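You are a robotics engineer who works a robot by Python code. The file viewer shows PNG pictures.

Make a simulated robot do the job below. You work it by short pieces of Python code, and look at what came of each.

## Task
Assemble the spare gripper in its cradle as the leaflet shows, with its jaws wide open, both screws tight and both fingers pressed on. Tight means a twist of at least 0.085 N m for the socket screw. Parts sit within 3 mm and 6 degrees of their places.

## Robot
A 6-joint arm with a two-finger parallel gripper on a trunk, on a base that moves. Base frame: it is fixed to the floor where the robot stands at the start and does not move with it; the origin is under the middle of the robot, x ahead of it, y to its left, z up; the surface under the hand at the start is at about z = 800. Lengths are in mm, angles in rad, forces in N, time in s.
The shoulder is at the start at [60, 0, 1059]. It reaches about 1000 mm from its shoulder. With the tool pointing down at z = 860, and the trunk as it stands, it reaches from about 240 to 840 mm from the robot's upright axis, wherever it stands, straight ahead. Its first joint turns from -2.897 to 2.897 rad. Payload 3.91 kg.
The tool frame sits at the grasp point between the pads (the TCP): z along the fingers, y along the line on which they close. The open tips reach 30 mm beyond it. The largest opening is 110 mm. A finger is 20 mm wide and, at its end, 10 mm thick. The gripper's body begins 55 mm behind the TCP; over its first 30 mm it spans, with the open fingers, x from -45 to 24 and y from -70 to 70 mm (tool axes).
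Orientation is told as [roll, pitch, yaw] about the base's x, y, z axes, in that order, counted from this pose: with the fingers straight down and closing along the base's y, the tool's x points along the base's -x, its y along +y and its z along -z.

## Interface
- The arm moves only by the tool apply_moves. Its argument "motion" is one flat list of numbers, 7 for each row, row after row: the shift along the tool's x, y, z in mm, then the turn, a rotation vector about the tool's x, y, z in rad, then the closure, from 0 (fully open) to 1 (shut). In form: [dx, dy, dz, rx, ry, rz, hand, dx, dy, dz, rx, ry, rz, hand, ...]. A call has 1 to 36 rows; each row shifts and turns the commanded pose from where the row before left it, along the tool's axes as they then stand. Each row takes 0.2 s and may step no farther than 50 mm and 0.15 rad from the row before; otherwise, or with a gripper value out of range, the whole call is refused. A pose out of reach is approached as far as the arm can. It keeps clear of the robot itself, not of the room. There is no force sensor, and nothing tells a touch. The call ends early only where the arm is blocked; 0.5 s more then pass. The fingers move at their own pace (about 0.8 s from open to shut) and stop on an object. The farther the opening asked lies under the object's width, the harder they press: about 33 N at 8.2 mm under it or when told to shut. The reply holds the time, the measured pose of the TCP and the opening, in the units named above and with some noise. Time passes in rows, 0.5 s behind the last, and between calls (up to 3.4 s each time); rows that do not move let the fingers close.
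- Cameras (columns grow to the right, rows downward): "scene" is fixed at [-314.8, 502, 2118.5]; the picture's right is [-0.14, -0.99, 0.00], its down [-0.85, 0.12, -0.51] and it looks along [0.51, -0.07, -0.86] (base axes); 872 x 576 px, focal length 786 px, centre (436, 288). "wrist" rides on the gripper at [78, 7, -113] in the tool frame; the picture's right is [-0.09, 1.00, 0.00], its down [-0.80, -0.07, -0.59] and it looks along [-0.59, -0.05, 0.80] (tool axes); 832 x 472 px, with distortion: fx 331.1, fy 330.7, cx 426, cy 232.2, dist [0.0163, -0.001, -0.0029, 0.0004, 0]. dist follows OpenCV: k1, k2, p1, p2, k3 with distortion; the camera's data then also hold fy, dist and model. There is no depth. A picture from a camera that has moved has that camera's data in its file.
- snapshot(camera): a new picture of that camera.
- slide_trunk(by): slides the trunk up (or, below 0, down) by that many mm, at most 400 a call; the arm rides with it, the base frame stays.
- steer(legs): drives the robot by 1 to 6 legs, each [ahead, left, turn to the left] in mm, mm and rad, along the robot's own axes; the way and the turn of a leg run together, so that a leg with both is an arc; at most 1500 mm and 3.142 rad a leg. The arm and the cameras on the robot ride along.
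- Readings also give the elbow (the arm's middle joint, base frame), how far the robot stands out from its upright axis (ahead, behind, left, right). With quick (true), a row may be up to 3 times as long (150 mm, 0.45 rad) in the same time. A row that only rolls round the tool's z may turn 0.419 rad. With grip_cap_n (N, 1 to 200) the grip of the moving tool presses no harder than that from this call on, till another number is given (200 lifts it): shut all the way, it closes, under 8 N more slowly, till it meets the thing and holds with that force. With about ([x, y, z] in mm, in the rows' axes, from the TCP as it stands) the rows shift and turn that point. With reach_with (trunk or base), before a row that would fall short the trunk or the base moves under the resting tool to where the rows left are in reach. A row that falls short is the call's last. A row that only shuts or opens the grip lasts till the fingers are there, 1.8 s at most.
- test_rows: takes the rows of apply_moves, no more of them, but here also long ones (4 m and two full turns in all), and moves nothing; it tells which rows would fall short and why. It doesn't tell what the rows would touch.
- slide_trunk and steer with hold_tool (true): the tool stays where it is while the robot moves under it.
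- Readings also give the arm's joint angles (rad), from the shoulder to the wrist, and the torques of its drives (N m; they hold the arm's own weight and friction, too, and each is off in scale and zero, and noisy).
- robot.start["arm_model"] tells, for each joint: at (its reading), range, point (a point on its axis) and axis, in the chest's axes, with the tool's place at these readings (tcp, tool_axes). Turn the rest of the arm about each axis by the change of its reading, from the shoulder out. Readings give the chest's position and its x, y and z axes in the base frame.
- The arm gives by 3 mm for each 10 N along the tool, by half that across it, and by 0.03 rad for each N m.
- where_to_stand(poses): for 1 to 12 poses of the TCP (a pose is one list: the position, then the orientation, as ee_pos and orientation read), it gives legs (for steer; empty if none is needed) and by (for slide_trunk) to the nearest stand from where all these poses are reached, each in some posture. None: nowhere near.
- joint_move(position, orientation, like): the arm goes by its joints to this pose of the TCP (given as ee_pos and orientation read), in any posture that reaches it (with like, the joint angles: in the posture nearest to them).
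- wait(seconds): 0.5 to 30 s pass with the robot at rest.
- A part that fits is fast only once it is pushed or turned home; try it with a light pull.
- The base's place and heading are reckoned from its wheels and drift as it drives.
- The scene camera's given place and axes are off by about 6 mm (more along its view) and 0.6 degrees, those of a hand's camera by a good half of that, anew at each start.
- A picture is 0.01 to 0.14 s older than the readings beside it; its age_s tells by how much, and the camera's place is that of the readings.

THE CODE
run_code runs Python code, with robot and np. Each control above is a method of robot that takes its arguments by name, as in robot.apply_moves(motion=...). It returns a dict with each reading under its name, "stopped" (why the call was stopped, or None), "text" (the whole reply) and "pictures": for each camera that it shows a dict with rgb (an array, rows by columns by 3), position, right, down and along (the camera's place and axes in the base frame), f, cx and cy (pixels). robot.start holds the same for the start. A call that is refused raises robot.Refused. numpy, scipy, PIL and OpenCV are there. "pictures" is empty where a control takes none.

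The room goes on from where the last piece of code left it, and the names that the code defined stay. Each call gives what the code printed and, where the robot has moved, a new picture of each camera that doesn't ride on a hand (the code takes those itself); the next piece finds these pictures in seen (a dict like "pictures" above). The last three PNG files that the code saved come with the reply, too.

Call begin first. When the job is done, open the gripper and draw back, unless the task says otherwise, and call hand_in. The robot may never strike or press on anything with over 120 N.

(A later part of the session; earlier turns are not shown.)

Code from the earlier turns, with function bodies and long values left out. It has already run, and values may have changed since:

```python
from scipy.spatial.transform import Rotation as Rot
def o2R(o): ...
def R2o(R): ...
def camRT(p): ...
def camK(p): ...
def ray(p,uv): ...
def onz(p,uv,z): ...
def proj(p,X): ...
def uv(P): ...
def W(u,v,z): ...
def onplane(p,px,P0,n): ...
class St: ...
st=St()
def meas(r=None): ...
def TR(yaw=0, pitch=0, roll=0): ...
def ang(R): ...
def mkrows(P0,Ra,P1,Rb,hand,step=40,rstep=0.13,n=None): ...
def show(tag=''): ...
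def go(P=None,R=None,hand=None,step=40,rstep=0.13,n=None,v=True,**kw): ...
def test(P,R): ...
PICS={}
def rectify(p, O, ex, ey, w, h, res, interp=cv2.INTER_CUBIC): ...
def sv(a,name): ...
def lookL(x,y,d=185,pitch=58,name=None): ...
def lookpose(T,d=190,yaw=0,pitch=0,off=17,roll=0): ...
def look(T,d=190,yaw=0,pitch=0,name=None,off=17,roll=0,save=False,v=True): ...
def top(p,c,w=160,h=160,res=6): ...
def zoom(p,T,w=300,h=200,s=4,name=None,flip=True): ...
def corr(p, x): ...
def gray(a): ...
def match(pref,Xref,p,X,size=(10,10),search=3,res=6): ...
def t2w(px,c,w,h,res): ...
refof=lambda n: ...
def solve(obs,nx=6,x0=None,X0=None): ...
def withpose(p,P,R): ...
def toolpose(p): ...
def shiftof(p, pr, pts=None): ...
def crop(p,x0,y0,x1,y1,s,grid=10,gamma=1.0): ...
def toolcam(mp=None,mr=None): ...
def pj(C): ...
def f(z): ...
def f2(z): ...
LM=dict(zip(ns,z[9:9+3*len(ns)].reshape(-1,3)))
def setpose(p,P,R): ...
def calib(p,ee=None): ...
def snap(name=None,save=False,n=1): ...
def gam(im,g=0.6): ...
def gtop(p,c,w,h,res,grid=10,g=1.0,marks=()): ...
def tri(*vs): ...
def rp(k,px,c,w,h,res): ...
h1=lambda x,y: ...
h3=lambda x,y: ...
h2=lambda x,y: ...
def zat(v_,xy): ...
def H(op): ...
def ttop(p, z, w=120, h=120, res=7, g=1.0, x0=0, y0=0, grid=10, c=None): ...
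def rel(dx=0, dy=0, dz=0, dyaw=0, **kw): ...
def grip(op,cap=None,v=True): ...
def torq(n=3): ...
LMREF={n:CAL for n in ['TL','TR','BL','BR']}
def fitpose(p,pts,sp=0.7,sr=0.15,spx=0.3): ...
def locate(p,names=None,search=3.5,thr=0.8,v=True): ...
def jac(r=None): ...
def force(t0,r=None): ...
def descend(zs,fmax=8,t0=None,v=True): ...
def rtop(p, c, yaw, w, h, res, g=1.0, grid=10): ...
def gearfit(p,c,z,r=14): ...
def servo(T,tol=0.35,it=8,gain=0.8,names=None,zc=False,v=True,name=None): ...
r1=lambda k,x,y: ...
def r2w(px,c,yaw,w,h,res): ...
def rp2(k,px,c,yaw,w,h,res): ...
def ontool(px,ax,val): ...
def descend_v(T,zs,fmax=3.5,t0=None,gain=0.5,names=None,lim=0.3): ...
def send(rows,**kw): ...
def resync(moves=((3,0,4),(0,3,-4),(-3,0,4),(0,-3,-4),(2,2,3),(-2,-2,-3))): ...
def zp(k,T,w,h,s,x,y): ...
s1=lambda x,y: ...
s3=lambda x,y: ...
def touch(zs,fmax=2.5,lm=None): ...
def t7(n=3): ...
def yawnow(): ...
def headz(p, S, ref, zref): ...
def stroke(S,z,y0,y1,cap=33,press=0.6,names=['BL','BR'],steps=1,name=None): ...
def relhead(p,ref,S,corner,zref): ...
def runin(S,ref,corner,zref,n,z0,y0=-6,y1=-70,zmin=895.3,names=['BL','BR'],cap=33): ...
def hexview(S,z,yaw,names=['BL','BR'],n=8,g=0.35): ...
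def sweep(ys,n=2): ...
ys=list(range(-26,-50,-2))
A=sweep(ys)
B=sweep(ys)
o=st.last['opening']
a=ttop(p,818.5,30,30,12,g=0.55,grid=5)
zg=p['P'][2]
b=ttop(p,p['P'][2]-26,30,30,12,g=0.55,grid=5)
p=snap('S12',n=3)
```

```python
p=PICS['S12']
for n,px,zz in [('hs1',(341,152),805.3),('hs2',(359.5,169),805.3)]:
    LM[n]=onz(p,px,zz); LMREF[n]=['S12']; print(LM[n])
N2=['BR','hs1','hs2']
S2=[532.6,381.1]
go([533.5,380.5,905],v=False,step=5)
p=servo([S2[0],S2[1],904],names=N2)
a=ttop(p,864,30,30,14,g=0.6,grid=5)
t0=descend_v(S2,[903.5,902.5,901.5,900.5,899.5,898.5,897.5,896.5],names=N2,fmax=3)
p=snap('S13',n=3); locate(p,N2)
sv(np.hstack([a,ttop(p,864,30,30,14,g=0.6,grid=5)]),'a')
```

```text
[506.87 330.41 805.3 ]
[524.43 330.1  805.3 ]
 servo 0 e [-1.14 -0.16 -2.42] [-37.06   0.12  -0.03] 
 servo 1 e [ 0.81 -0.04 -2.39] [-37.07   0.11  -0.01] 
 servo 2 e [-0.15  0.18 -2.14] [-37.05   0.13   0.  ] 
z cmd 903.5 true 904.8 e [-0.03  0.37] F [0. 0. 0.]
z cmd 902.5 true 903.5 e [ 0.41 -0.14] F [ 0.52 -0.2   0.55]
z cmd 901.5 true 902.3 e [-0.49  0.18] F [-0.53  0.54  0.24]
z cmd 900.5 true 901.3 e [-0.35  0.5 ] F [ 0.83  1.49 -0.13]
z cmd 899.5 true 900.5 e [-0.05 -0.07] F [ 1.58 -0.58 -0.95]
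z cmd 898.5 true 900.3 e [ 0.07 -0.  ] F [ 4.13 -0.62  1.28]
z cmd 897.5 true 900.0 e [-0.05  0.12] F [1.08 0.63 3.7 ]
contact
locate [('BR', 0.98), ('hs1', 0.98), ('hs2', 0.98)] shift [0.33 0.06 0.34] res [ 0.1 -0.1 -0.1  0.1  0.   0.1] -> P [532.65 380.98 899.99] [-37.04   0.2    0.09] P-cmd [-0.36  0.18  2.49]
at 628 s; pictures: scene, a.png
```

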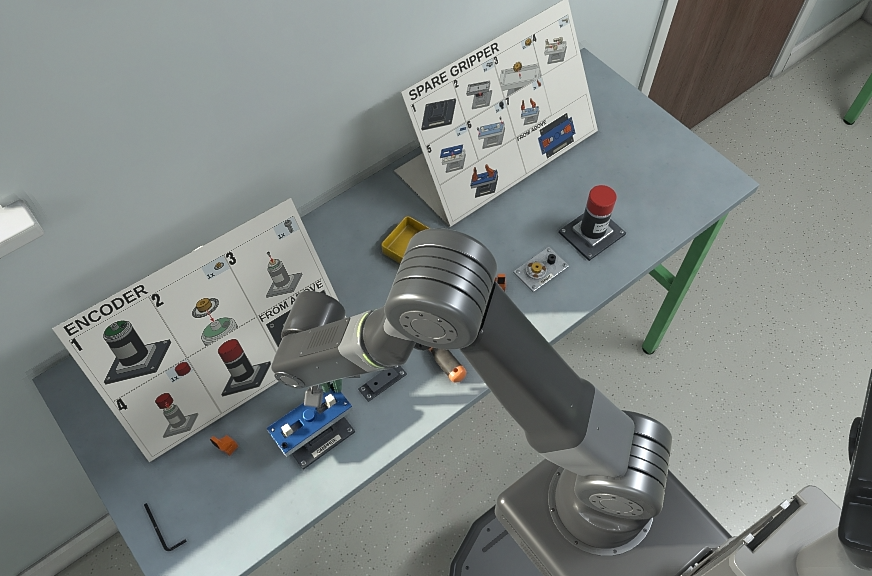

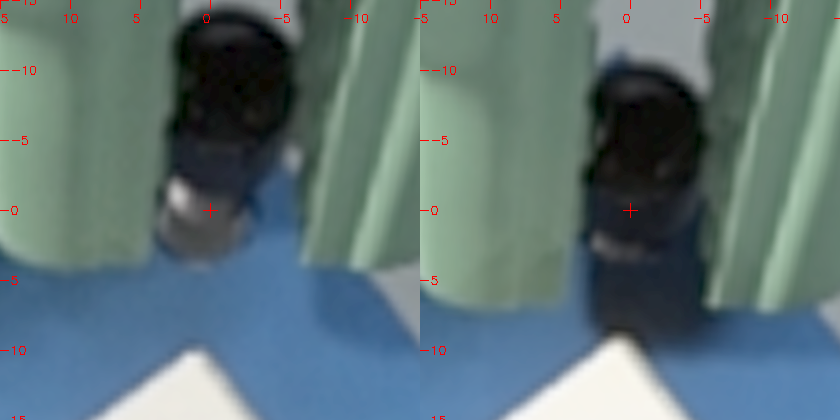

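```python
go([st.P[0],st.P[1],898],TR(-70),v=False,rstep=0.1); print(st.last['opening'],force(t0))
rel(dz=0.6,v=False); grip(16,v=False)
go(R=TR(-9),v=False); REF2=snap('REF2',n=4); locate(REF2,N2)
sv(gtop(REF2,[S2[0]-15,S2[1],873.5],50,60,10,g=0.45,grid=5),'b')
runin(S2,REF2,(497.3,381.6),873.5,12,897.6,y0=-9,y1=-71,names=N2,zmin=895.0)
```

```text
7.8 [1.47 1.09 2.18]
locate [('BR', 0.96), ('hs1', 0.97), ('hs2', 0.97)] shift [0.26 0.33 0.34] res [ 0.  -0.1 -0.1 -0.   0.1  0.1] -> P [532.35 381.33 899.02] [-9.06  0.16  0.05] P-cmd [-0.66  0.52  0.42]
0 head 873.63 cover [0.05 0.02] z 898.4 t7 [-0.2] free -0.22 open 8.4 8.4 yaw err -0.27
1 head 873.89 cover [-0.33  0.3 ] z 898.5 t7 [-0.22] free -0.14 open 8.4 8.4 yaw err -0.21
2 head 873.76 cover [-0.19  0.33] z 899.1 t7 [-0.21] free -0.17 open 7.9 7.8 yaw err -0.27
3 head 873.77 cover [0.19 0.11] z 898.5 t7 [-0.17] free -0.22 open 8.2 8.2 yaw err -0.38
4 head 873.47 cover [0.37 0.09] z 899.3 t7 [-0.16] free -0.18 open 7.7 7.7 yaw err -0.15
5 head 873.74 cover [-0.49  0.69] z 899.2 t7 [-0.19] free -0.14 open 8.4 8.4 yaw err -0.10
6 head 873.58 cover [-0.51  0.54] z 899.0 t7 [-0.22] free -0.18 open 7.6 7.5 yaw err -0.32
7 head 873.37 cover [-0.05  0.36] z 898.2 t7 [-0.18] free -0.2 open 8.1 8.1 yaw err -0.21
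8 head 873.59 cover [-0.55  0.58] z 898.5 t7 [-0.2] free -0.15 open 7.7 7.7 yaw err -0.21
9 head 873.53 cover [-0.54  0.75] z 898.5 t7 [-0.22] free -0.2 open 7.3 7.4 yaw err 0.02
10 head 873.68 cover [-0.7   0.67] z 898.8 t7 [-0.21] free -0.17 open 7.5 7.6 yaw err -0.04
11 head 873.33 cover [-0.12  0.58] z 898.9 t7 [-0.16] free -0.23 open 7.7 7.6 yaw err -0.04
at 712 s; pictures: scene, b.png, a.png
```

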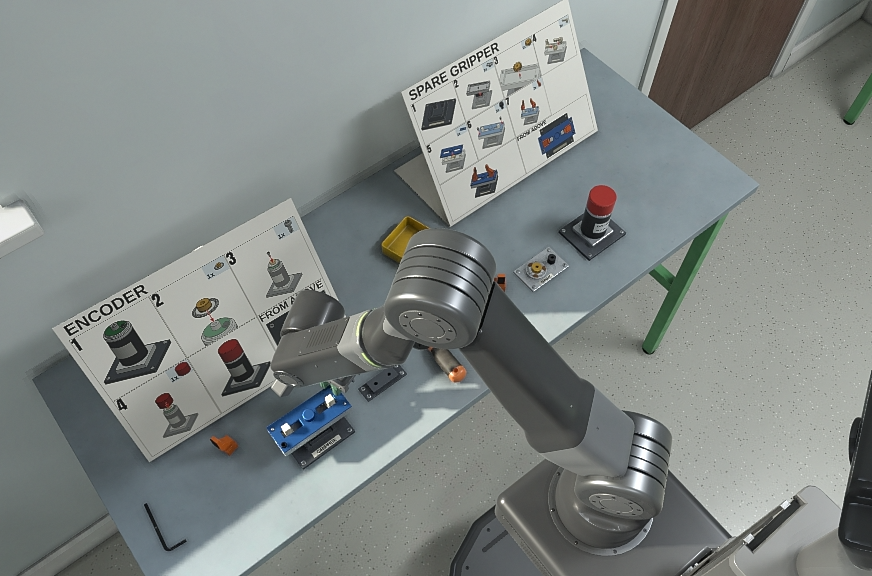

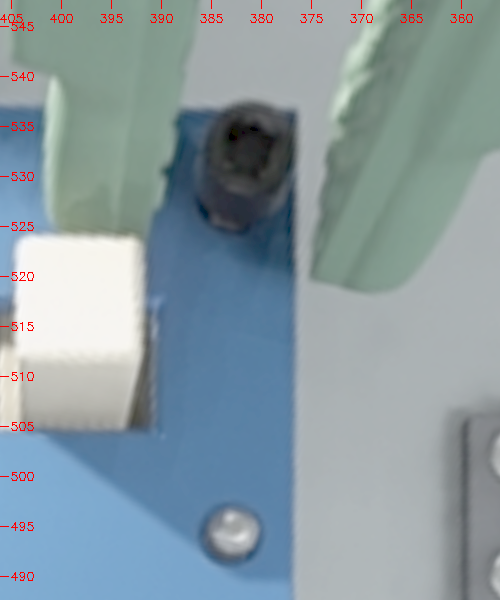

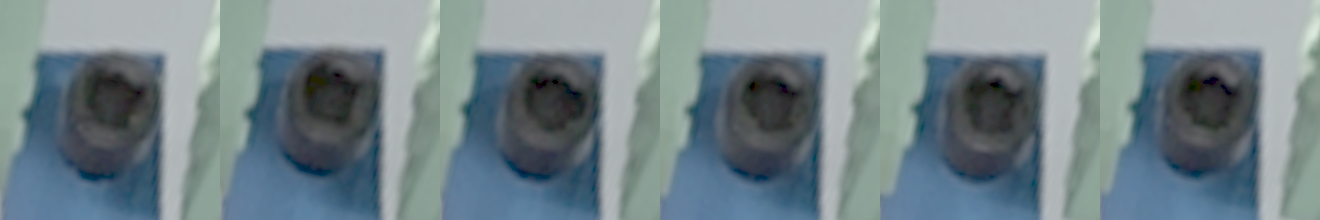

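```python
rel(dz=25,step=10,v=False); go(R=TR(-37),v=False); resync()
def headz2(p,S):
    # far edge of the dark head along the line of sight, against the cover's far edge
    return 0
def stroke(S,z,y0,y1,cap=33,press=0.6,names=['BL','BR'],steps=1,name=None):
    go(R=TR(y0),hand=H(16),v=False)
    for i in range(4):
        p=snap(name,n=2); locate(p,names,v=False); e=np.array([S[0],S[1],z])-p['P']
        if (np.linalg.norm(e[:2])<0.6 and abs(e[2])<0.7) or i==3: break
        go(st.P+np.clip(0.7*e,-3,3),v=False)
    grip(0,cap=cap,v=False); o0=st.last['opening']; T=[]; P0=st.P.copy()
    for i in range(steps):
        go(P0-[0,0,press],TR(y0+(y1-y0)*(i+1)/steps),v=False,rstep=0.14); T.append(st.last['joint torques'][6])
    T[-1]=(T[-1]+2*t7(2))/3; o1=st.last['opening']; ye=ang(meas()[1])[0]-y1
    grip(16,v=False); tb=st.last['joint torques'][6]; go(P0,v=False)
    return p,T,o0,o1,ye,tb
def runin2(S,n,z,y0=-9,y1=-71,names=N2,cap=33):
    ims=[]
    for i in range(n):
        p,T,o0,o1,ye,tb=stroke(S,z,y0,y1,press=0.3,names=names,cap=cap)
        ims.append(gtop(p,[S[0],S[1],864],20,24,10,g=0.4,grid=50))
        print(i,'z %.1f cmd %.1f'%(p['P'][2],st.P[2]),'t7',np.array(T),'free',tb,'open',o0,o1,'yaw err %.2f'%ye)
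        if abs(T[-1]+0.195)>0.07 or abs(o0-o1)>0.45: break
    while len(ims)%7: ims.append(ims[0]*0)
    sv(np.vstack([np.hstack(ims[i:i+7]) for i in range(0,len(ims),7)]),'a')
go([S2[0],S2[1],905],v=False,step=8); go([S2[0],S2[1],898],v=False,step=4)
runin2(S2,14,897.0)
```

```text
resync [-1.65  0.75  3.92] [0.07 0.01 0.08]
0 z 896.9 cmd 897.6 t7 [-0.17] free -0.19 open 8.4 8.4 yaw err -0.32
1 z 896.5 cmd 897.6 t7 [-0.16] free -0.21 open 8.5 8.5 yaw err -0.44
2 z 897.0 cmd 896.7 t7 [-0.18] free -0.21 open 7.9 7.8 yaw err -0.04
3 z 897.6 cmd 896.7 t7 [-0.2] free -0.22 open 7.9 7.5 yaw err -0.15
4 z 897.6 cmd 896.7 t7 [-0.21] free -0.2 open 8.1 8.0 yaw err -0.27
5 z 896.9 cmd 895.5 t7 [-0.17] free -0.17 open 8.0 7.6 yaw err 0.19
6 z 896.6 cmd 895.9 t7 [-0.19] free -0.21 open 7.6 7.5 yaw err 0.08
7 z 897.0 cmd 895.3 t7 [-0.25] free -0.21 open 7.8 7.8 yaw err 0.02
8 z 897.0 cmd 895.4 t7 [-0.19] free -0.2 open 7.6 7.4 yaw err -0.10
9 z 896.4 cmd 894.6 t7 [-0.18] free -0.16 open 7.8 7.5 yaw err 0.19
10 z 896.5 cmd 894.3 t7 [-0.22] free -0.12 open 7.8 7.5 yaw err -0.04
11 z 896.7 cmd 894.4 t7 [-0.17] free -0.12 open 7.5 7.7 yaw err -0.04
12 z 897.0 cmd 894.4 t7 [-0.09] free -0.1 open 7.8 8.0 yaw err 0.13
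at 812 s; pictures: scene, a.png
```

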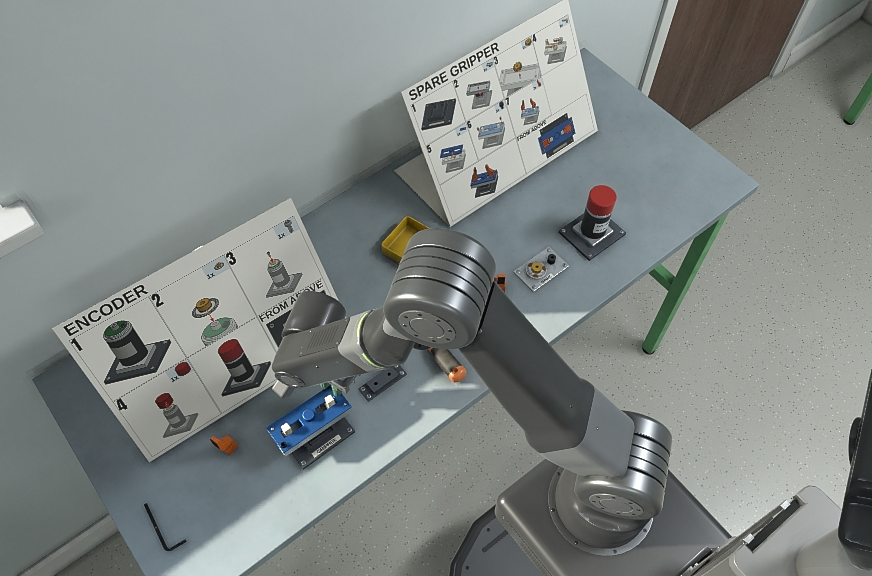

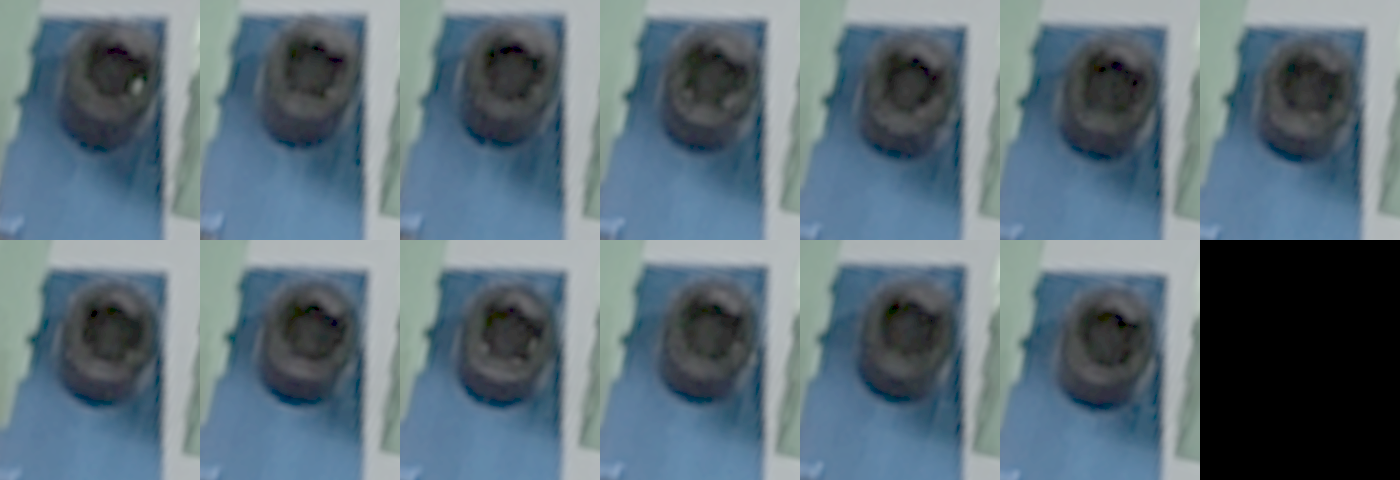

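```python
t0=torq(2); z0=st.P[2]
for dz in [0,1,2,3,4,6,10]:
    go([st.P[0],st.P[1],z0+dz],v=False); p=snap(n=1); print(dz,'cam',p['Pcam'][2].round(1),'ee',p['ee'][0][2].round(1),'F',force(t0),'t7',st.last['joint torques'][6])
rel(dz=15,v=False); go(R=TR(-37),v=False); resync()
```

```text
0 cam 898.1 ee 898.5 F [-0.2  -0.17 -0.28] t7 -0.17
1 cam 898.8 ee 900.5 F [-0.36  0.23 -0.41] t7 -0.18
2 cam 899.9 ee 900.1 F [-0.58  0.51  0.38] t7 -0.21
3 cam 901.1 ee 901.4 F [-1.12  0.43  0.12] t7 -0.21
4 cam 901.5 ee 901.8 F [ 0.13 -0.21 -0.39] t7 -0.16
6 cam 903.2 ee 904.0 F [-0.27  0.03  0.35] t7 -0.18
10 cam 906.6 ee 907.6 F [ 0.17 -0.22  0.15] t7 -0.13
resync [ 0.27 -0.09  3.36] [-0.04  0.11  0.04]
at 822 s; pictures: scene
```

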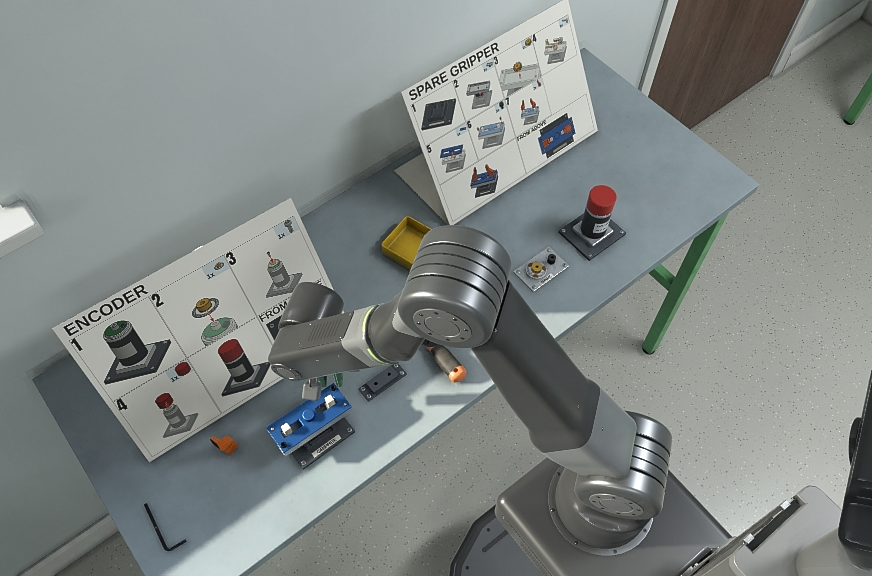

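```python
def mkrows(P0,Ra,P1,Rb,hand,step=40,rstep=0.13,n=None):
    rv=Rot.from_matrix(Ra.T@Rb).as_rotvec()
    if n is None: n=max(1,int(np.ceil(max(np.linalg.norm(P1-P0)/step,np.linalg.norm(rv)/rstep))))
    rows=[];Rc=Ra.copy();Pc=P0.copy()
    for i in range(1,n+1):
        d=np.round(Rc.T@(P0+(P1-P0)*i/n-Pc),1); w=np.round(Rot.from_matrix(Rc.T@Ra@Rot.from_rotvec(rv*i/n).as_matrix()).as_rotvec(),3)
        rows.append(list(d)+list(w)+[hand]); Pc=Pc+Rc@d; Rc=Rc@Rot.from_rotvec(w).as_matrix()
    return rows
S2=[532.1,381.6]
go([S2[0],S2[1],905],TR(-12),v=False,step=8); go([S2[0],S2[1],897],v=False,step=4)
p=servo([S2[0],S2[1],896.5],names=N2,tol=0.5,it=4,v=False,zc=True); a=ttop(p,870.5,24,24,14,g=0.45,grid=5)
def sweep(ys,n=2):
    out=[]
    for y in ys:
        go(R=TR(y),v=False); T=[st.last['joint torques'][6]]
        for i in range(n-1): T.append(robot.wait(seconds=0.5)['joint torques'][6])
        out.append((np.mean(T)+0.2,ang(meas()[1])[0]-y,st.last['opening']))
    return np.array(out)
grip(0,cap=200,v=False); B=sweep(list(range(-15,-70,-3))); grip(16,v=False); print(B.T)
sv(a,'a')
```

```text
[[ 0.12  0.15  0.15  0.15  0.08  0.12  0.09  0.09  0.15  0.16  0.17  0.1   0.13  0.03  0.05  0.03 -0.01 -0.01  0.05]
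 [ 0.57  0.36  0.67  0.29  0.65  0.62  0.46  0.71  0.45  0.53  0.49  0.4   0.47  0.32  0.46  0.42  0.44  0.23  0.08]
 [ 7.8   7.8   7.8   7.9   7.9   7.9   8.    8.2   8.3   8.3   8.4   8.9   8.9   8.9   8.9   8.9   8.9   8.8   8.4 ]]
at 845 s; pictures: scene, a.png
```

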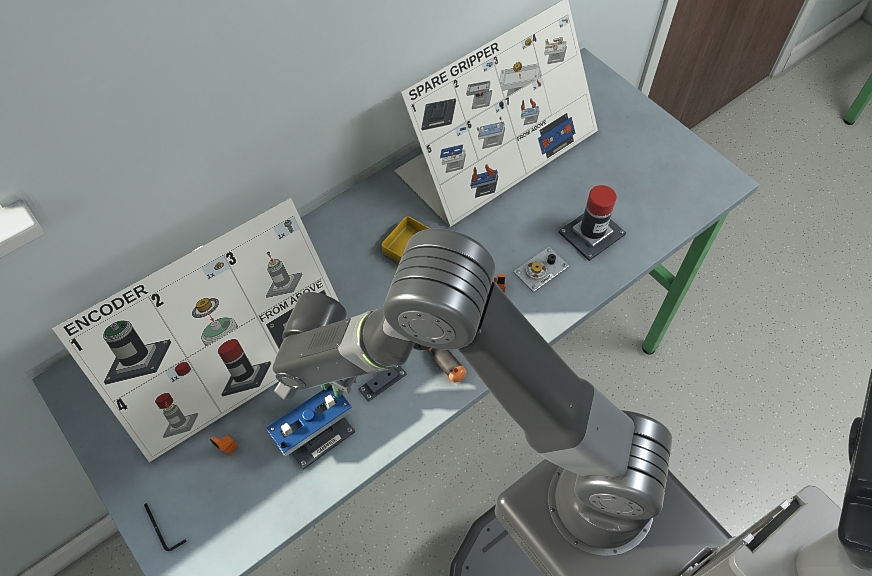

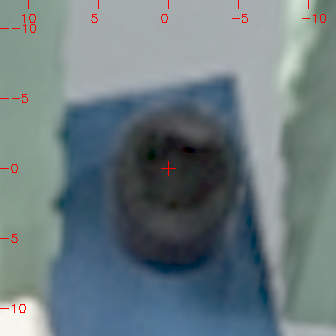

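```python
go(R=TR(-62),v=False)
p=servo([S2[0],S2[1],896.5],names=N2,tol=0.5,it=4,v=False,zc=True)
h0=hexview(S2,870.5,0,N2)[1]
A=sweep([-61,-60,-59]); print('free ccw',A.T[0])
grip(0,cap=200,v=False); B=sweep(list(np.arange(-58,-13,2.))); print('ccw'); print(B.T); grip(16,v=False)
go(R=TR(-62),v=False); h1=hexview(S2,870.5,0,N2)[1]
sv(np.hstack([h0,h1]),'a')
```

```text
free ccw [0.04 0.04 0.01]
ccw
[[-0.01  0.03  0.    0.02  0.03  0.01  0.02  0.09  0.12  0.08  0.05  0.02  0.1   0.11  0.1   0.06  0.03 -0.01  0.06 -0.05 -0.01 -0.04 -0.02]
 [-0.26 -0.43 -0.36 -0.24 -0.3  -0.35 -0.11 -0.22 -0.16  0.02  0.19 -0.14  0.09  0.21  0.16 -0.18 -0.06 -0.11 -0.22 -0.27 -0.21 -0.26 -0.2 ]
 [ 8.3   8.3   8.3   8.3   8.4   8.3   8.3   8.3   8.2   8.3   8.3   8.5   8.4   8.    7.5   7.4   7.4   7.4   7.4   7.4   7.9   7.9   7.9 ]]
at 875 s; pictures: scene, a.png
```

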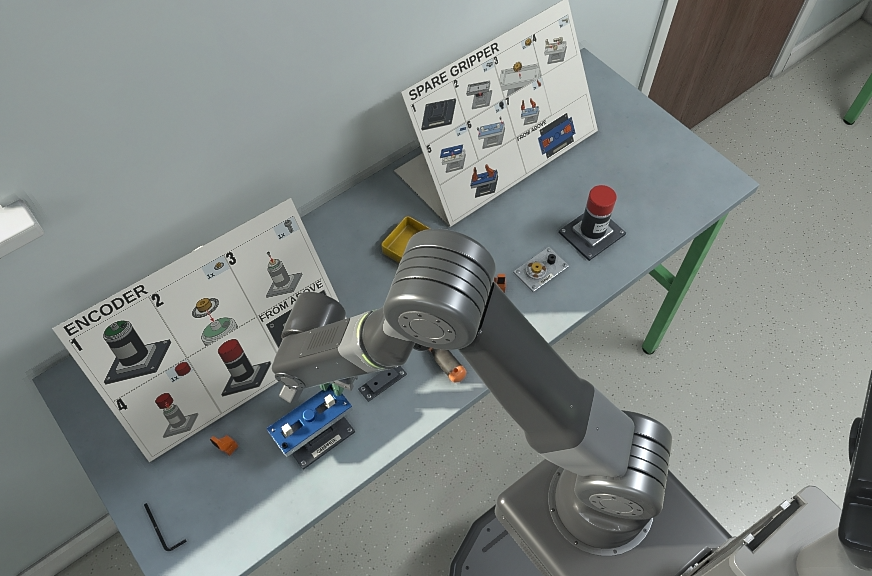

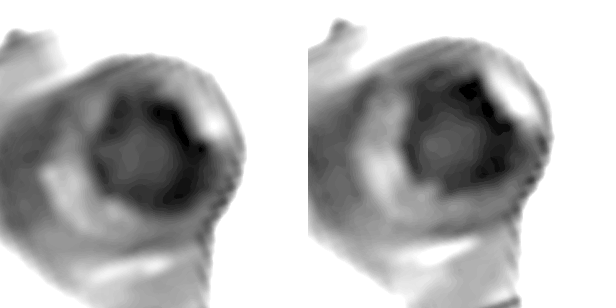

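```python
rel(dz=50,step=12,v=False); go([510,450,990],TR(30),v=False); go([510,640,990],TR(110),v=False,hand=H(40))
print(test([530,742,900],TR(175.4)))
go([530,742,940],TR(175.4),v=False); go([522,745,885],step=20)
p=snap('HK1',n=3)
print(test([505,743,880],TR(175.4,-48)),test([505,743,828],TR(175.4,-48)))
sv(np.hstack([gtop(PICS['HK0'],[535,730,803],60,120,8),gtop(p,[535,730,803],60,120,8)]),'a')
```

```text
every row is in reach
 meas [522.04 745.13 886.6 ] [175.57  -0.34   0.  ] | err [0.06 0.14 1.61] [-0.01 -0.36  0.2 ] open 39.8 q [-1.06  1.22  0.    0.68 -0.01  1.24 -2.02]
every row is in reach every row is in reach
at 885 s; pictures: scene, a.png
```

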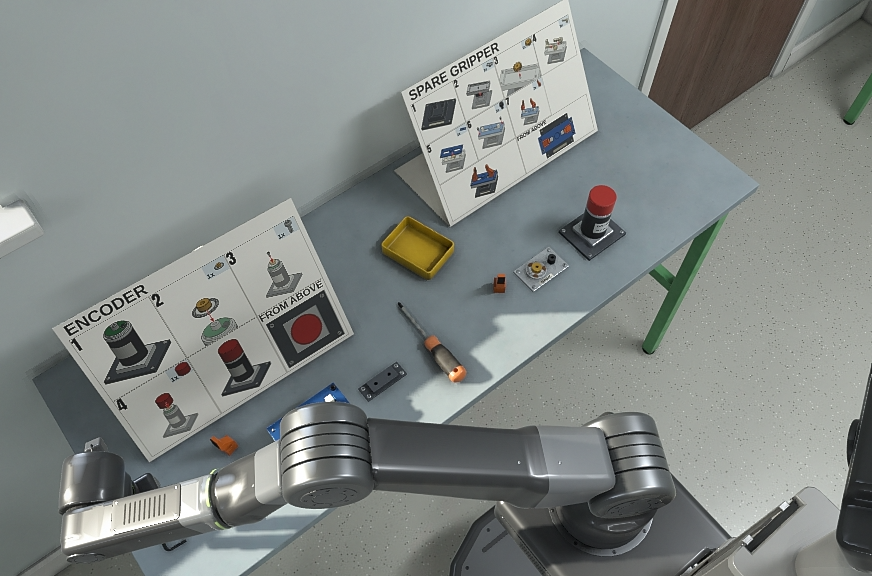

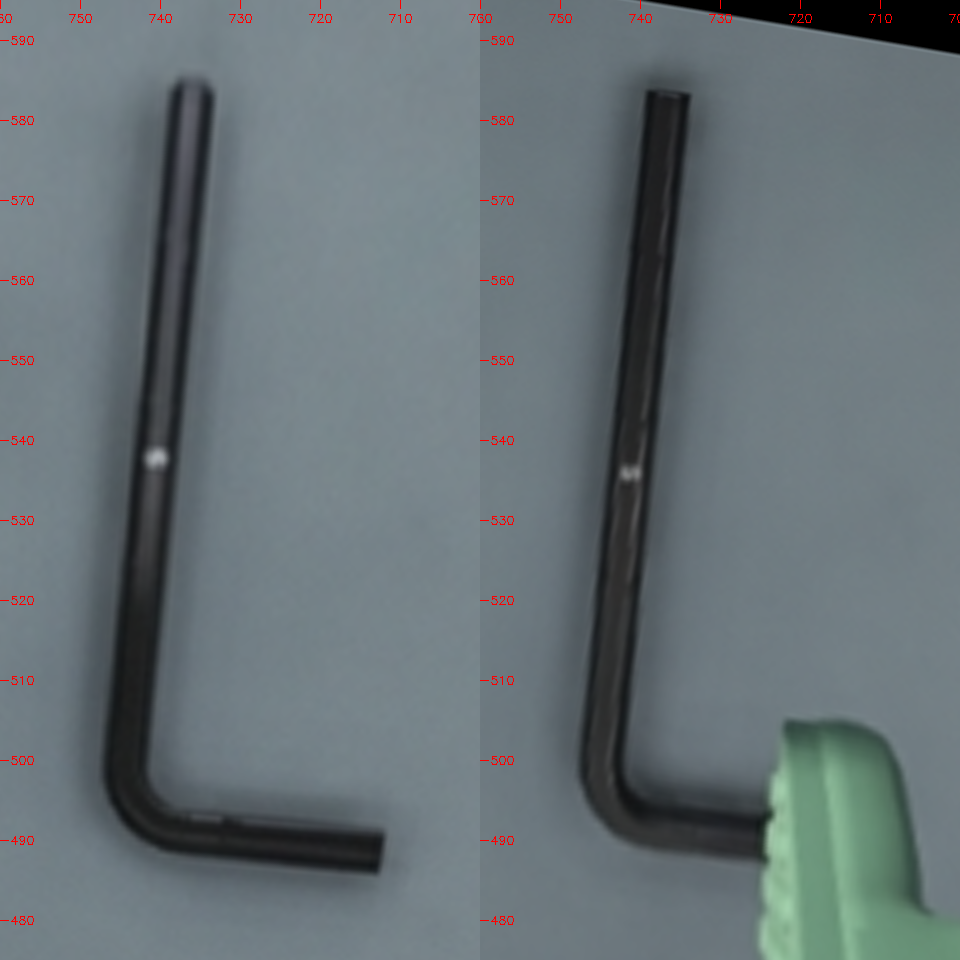

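```python
KR=TR(174.5,-48)
go([506,743.9,880],KR,hand=H(18),v=True)
resync(moves=((0,0,-6),(0,2,-6),(0,-2,-6),(0,0,-6)))
go([506,743.9,840],KR,step=8)
p=snap('HK2',n=3); sv(rtop(p,[535,741.1,802.5],-5.5,50,120,8),'a'); sv(p['rgb'],'b')
```

```text
meas [504.81 743.34 881.1 ] [174.2  -48.36  -0.29] | err [-1.22 -0.53  1.14] [ 0.12 -0.37 -0.08] open 17.8 q [-1.23  1.19  0.    1.17 -1.14  0.92 -1.03]
resync [-0.41 -0.44  1.23] [ 0.13 -0.29  0.02]
 meas [505.24 743.09 839.5 ] [174.83 -47.9    0.57] | err [-0.79 -0.84 -0.51] [-0.4   0.13 -0.1 ] open 17.8 q [-1.23  1.26  0.    1.15 -1.17  0.9  -0.99]
at 890 s; pictures: scene, a.png, b.png
```

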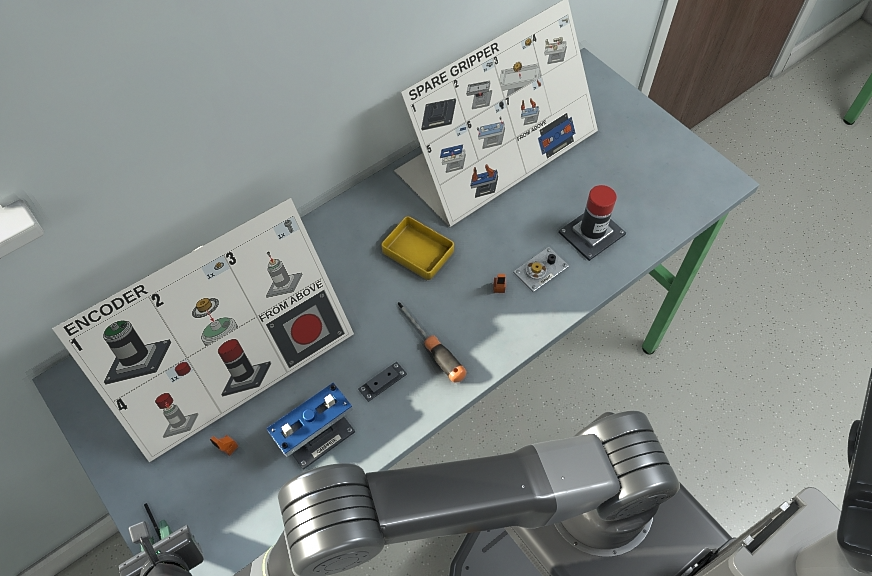

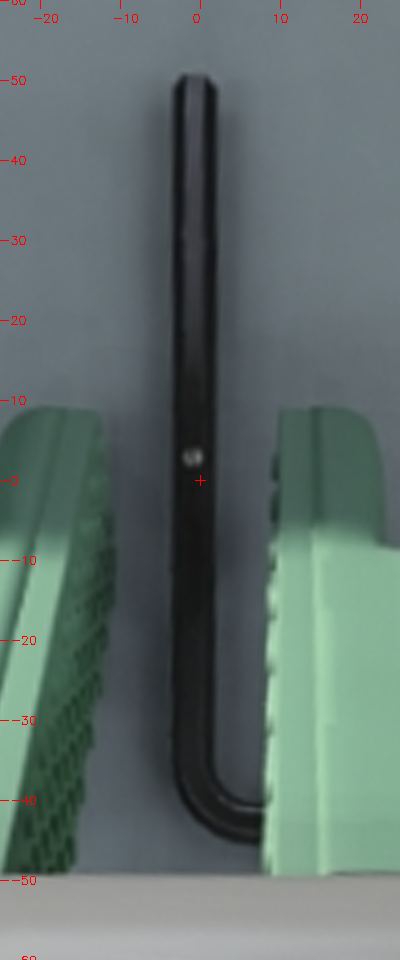

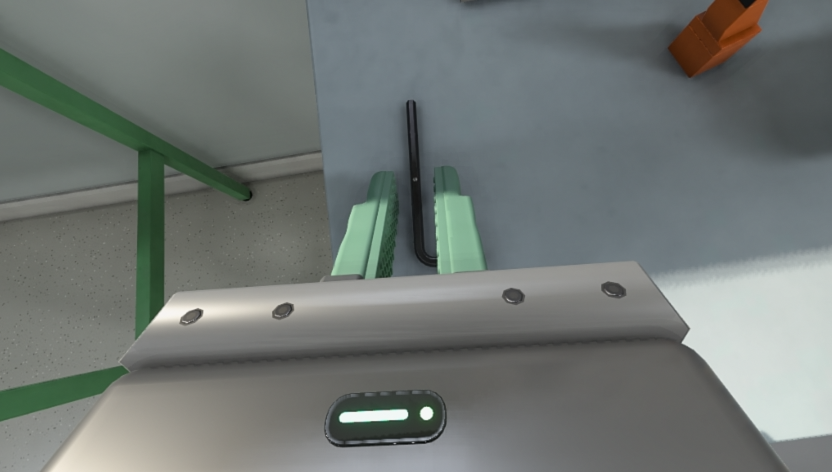

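```python
print(p['P']); go(st.P+[0.3,1.0,0],v=False)
p=touch([833,831,830,829,828,827,826,825,824],fmax=3.5)
print(p['Pcam'],p['ee'][0])
```

```text
[505.21 743.56 839.56]
z cmd 833.0 est 832.9 F [0. 0. 0.]
z cmd 831.0 est 830.7 F [-0.51 -0.86  0.4 ]
z cmd 830.0 est 829.8 F [ 0.14 -0.19 -0.32]
z cmd 829.0 est 828.8 F [ 0.73 -0.05 -0.07]
z cmd 828.0 est 827.9 F [ 0.18 -0.79 -0.11]
z cmd 827.0 est 826.8 F [ 0.57 -0.62  0.7 ]
z cmd 826.0 est 826.5 F [-2.43 -2.3   5.32]
contact
[505.66 746.05 825.65] [505.19 744.39 827.8 ]
at 894 s; pictures: scene
```

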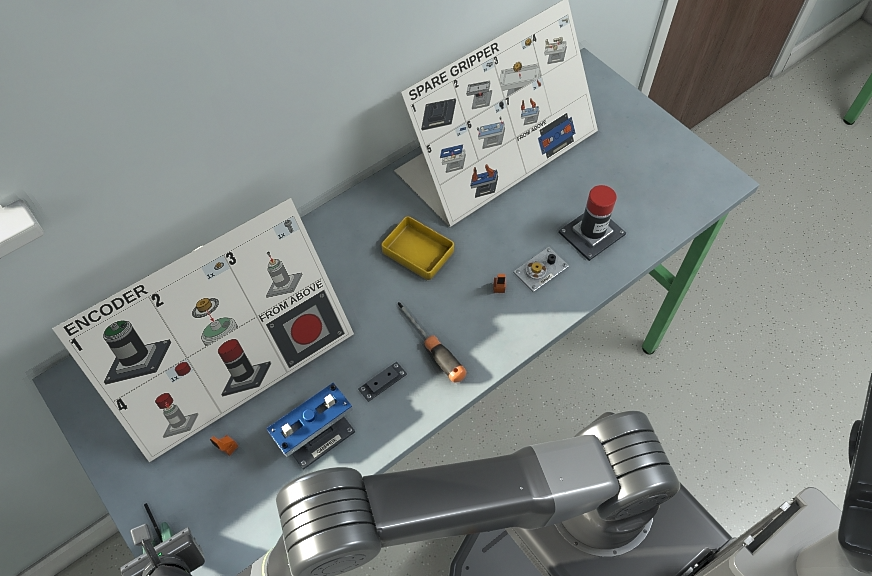

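```python
go([st.P[0],st.P[1],827.0],v=False)
pk0=snap('HK3',n=3); KP=st.P.copy()
grip(8,cap=15,v=False); grip(0,cap=15); pk1=snap('HK4',n=3)
grip(0,cap=25)
rel(dz=4,step=2); pk2=snap('HK5',n=3)
sv(np.hstack([crop(q,380,60,470,280,4.5,grid=20,gamma=0.7) for q in [pk0,pk1,pk2]]),'a')
```

```text
grip meas [504.83 744.37 827.3 ] [174.66 -48.41   0.  ] | err [-1.55 -0.54  0.31] [-0.07 -0.42  0.15] open 5.3 q [-1.23  1.28  0.    1.14 -1.19  0.89 -0.96]
grip meas [507.02 744.95 827.7 ] [174.66 -48.41   0.  ] | err [0.64 0.04 0.71] [-0.07 -0.42  0.15] open 5.0 q [-1.23  1.28  0.    1.14 -1.19  0.89 -0.96]
 meas [506.12 745.59 830.  ] [174.6  -48.3    0.17] | err [-0.27  0.68 -1.03] [-0.17 -0.3  -0.04] open 4.9 q [-1.23  1.28  0.    1.14 -1.18  0.89 -0.97]
at 898 s; pictures: scene, a.png
```

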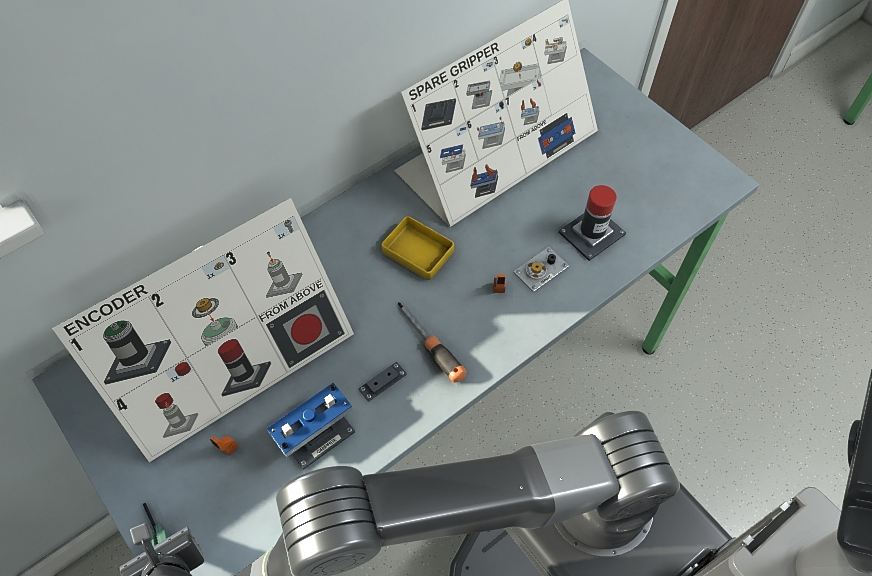

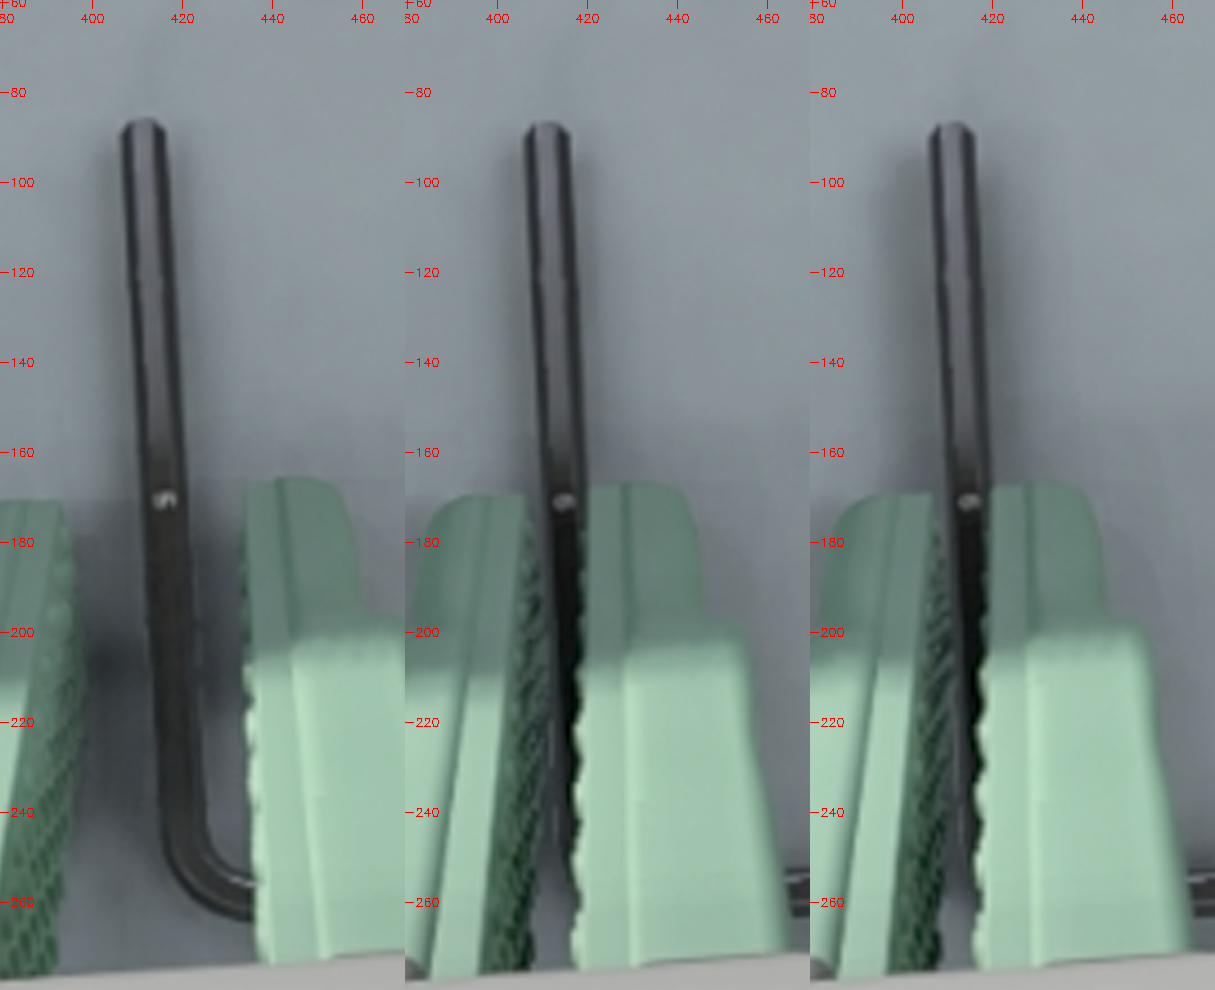

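```python
def totool(p,X): return p['R'].T@(np.array(X)-p['P'])
tipw=onz(pk1,(411,89.5),801.9); TIP=totool(pk1,tipw); mid=totool(pk1,onz(pk1,(414.3,170.5),804.3)); print(tipw,TIP,mid)
KD=pk1['R'].T@np.array([np.cos(np.radians(-5.5)),np.sin(np.radians(-5.5)),0]); print(KD)
rel(dz=10,step=5,v=False); robot.wait(seconds=6); pk3=snap(n=3); print(st.last['opening'])
sv(np.hstack([crop(q,380,60,490,280,3.5,grid=20,gamma=0.7) for q in [pk2,pk3]]),'a')
for P,R in [([500,720,1010],TR(174.5,-20)),([500,720,1010],TR(174.5,0))]: print(test(P,R))
```

```text
[584.04 737.46 801.9 ] [33.86  0.38 75.38] [ 4.39 -0.3  38.83]
[0.67 0.   0.75]
4.9
every row is in reach
every row is in reach
at 905 s; pictures: scene, a.png
```

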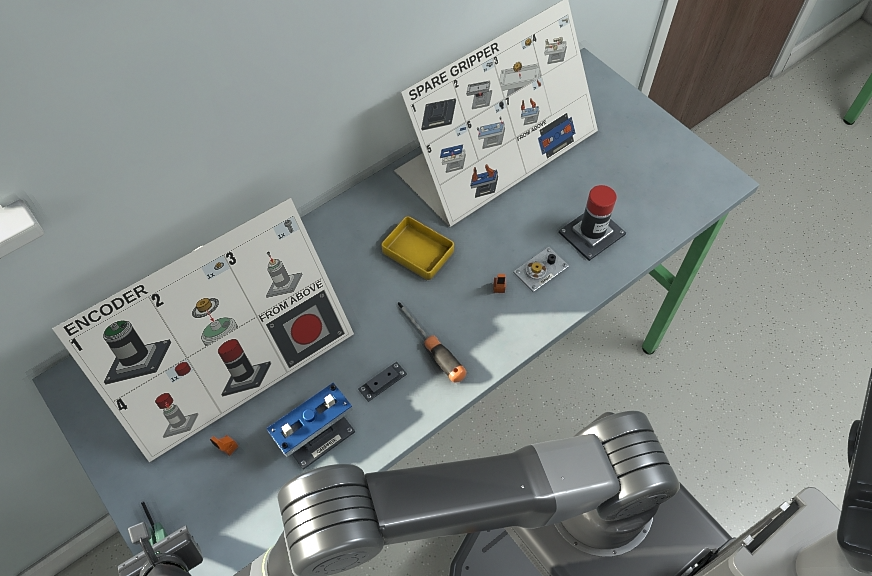

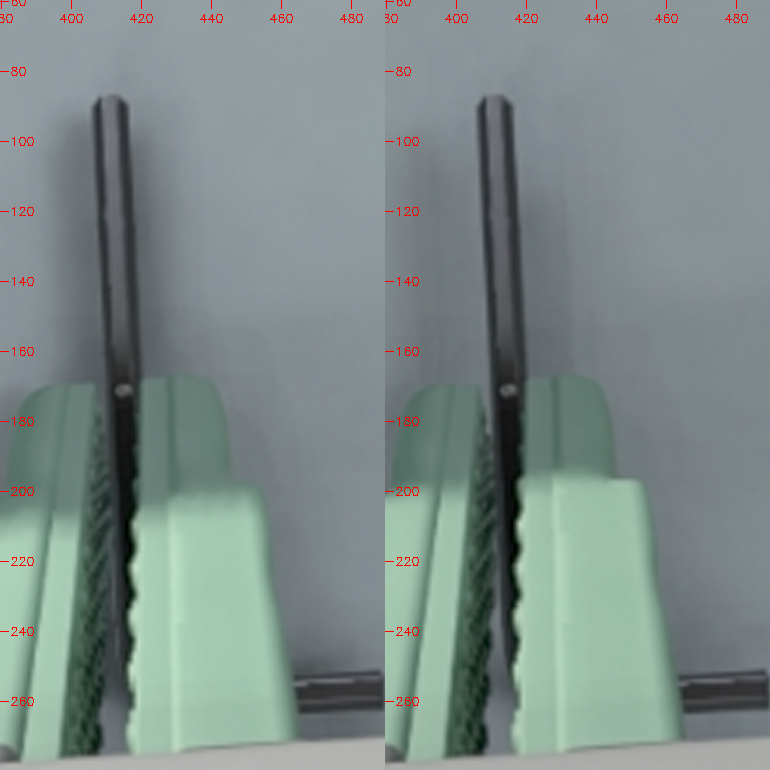

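```python
go([500,730,930],KR,step=15,v=False)
go([490,650,1000],TR(174.5,-10),step=20,rstep=0.08,v=False); print(st.last['opening'])
go([490,300,1010],TR(110,10),step=25,rstep=0.08,v=False); print(st.last['opening'])
RH=TR(90,41.8); HOLE=np.array([515,277.1,813.])
print(RH@KD, test(HOLE+[0,0,60]-RH@TIP,RH), test(HOLE-RH@TIP,RH))
go(HOLE+[0,0,70]-RH@TIP,RH,step=20,rstep=0.08)
go(HOLE+[0,0,20]-RH@TIP,RH,step=12)
p=snap('HK6',n=3); sv(p['rgb'],'b'); sv(np.hstack([crop(q,380,60,490,280,3.5,grid=20,gamma=0.7) for q in [pk3,p]]),'a')
```

```text
4.9
4.9
[-0. -0. -1.] every row is in reach every row is in reach
 meas [518.08 249.8  963.4 ] [90.19 41.83 -0.23] | err [ 2.7  -2.3   1.69] [ 0.04 -0.17  0.06] open 4.9 q [ 0.    0.64  0.    1.67  0.88  1.05 -2.13]
 meas [515.95 250.92 911.9 ] [90.02 41.71 -0.  ] | err [ 0.57 -1.14  0.12] [-0.08 -0.    0.04] open 4.9 q [ 0.    0.75  0.    1.68  0.93  0.98 -2.24]
at 917 s; pictures: scene, b.png, a.png
```

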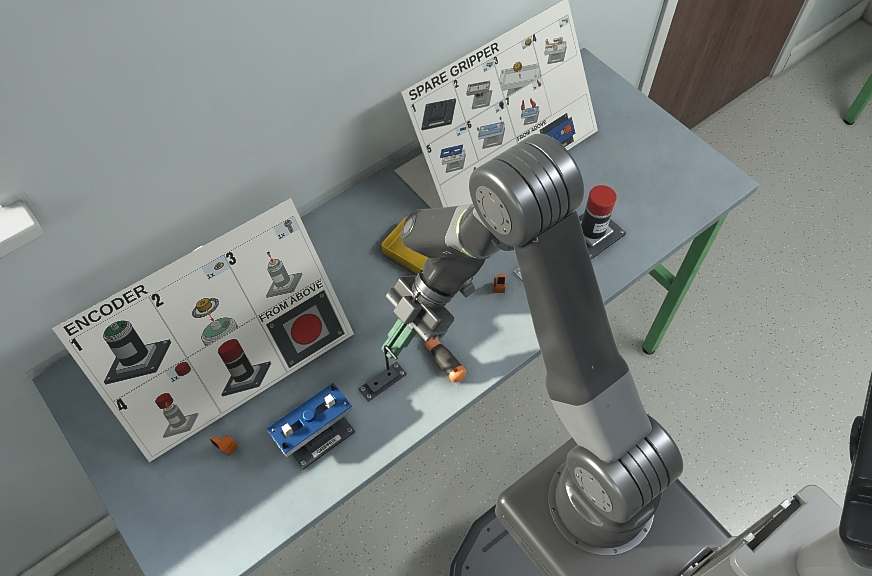

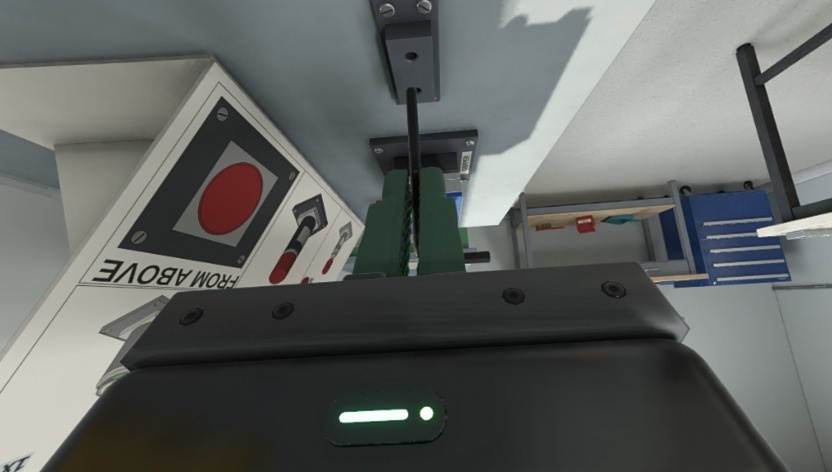

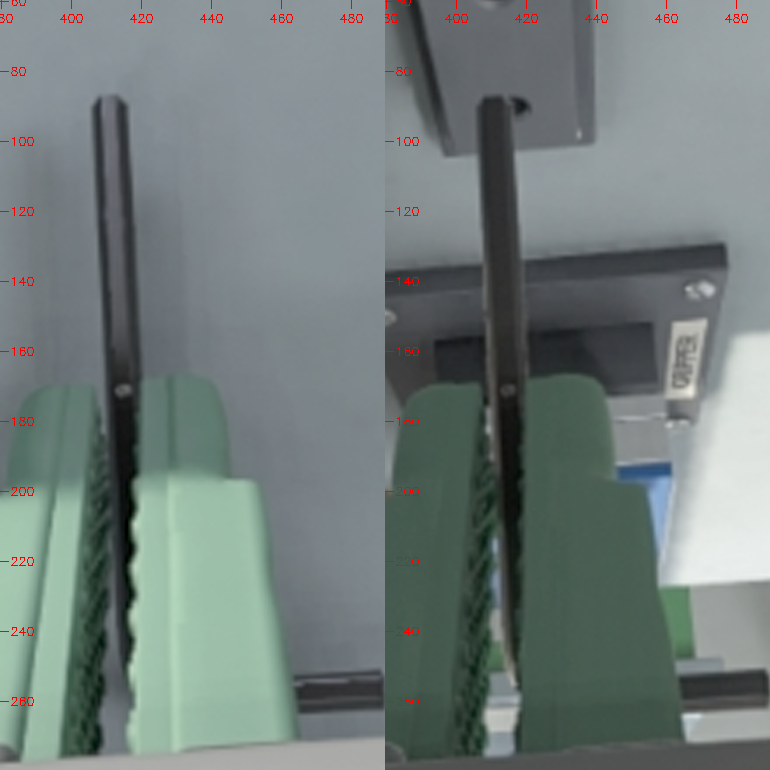

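```python
go(HOLE+[0,0,6]-RH@TIP,RH,step=6)
p=snap('HK7',n=3); print('tip',p['P']+p['R']@TIP)
sv(np.vstack([np.hstack([gtop(PICS[k],[515,292,zz],60,30,9,g=0.6,grid=5) for zz in [812,813.3]]) for k in ['S12','HK6','HK7']]),'a')
```

```text
meas [516.83 250.64 898.2 ] [90.02 41.71 -0.  ] | err [ 1.45 -1.49  0.44] [-0.08 -0.    0.04] open 4.9 q [ 0.    0.79  0.    1.68  0.95  0.96 -2.28]
tip [515.85 276.77 819.21]
at 919 s; pictures: scene, a.png
```

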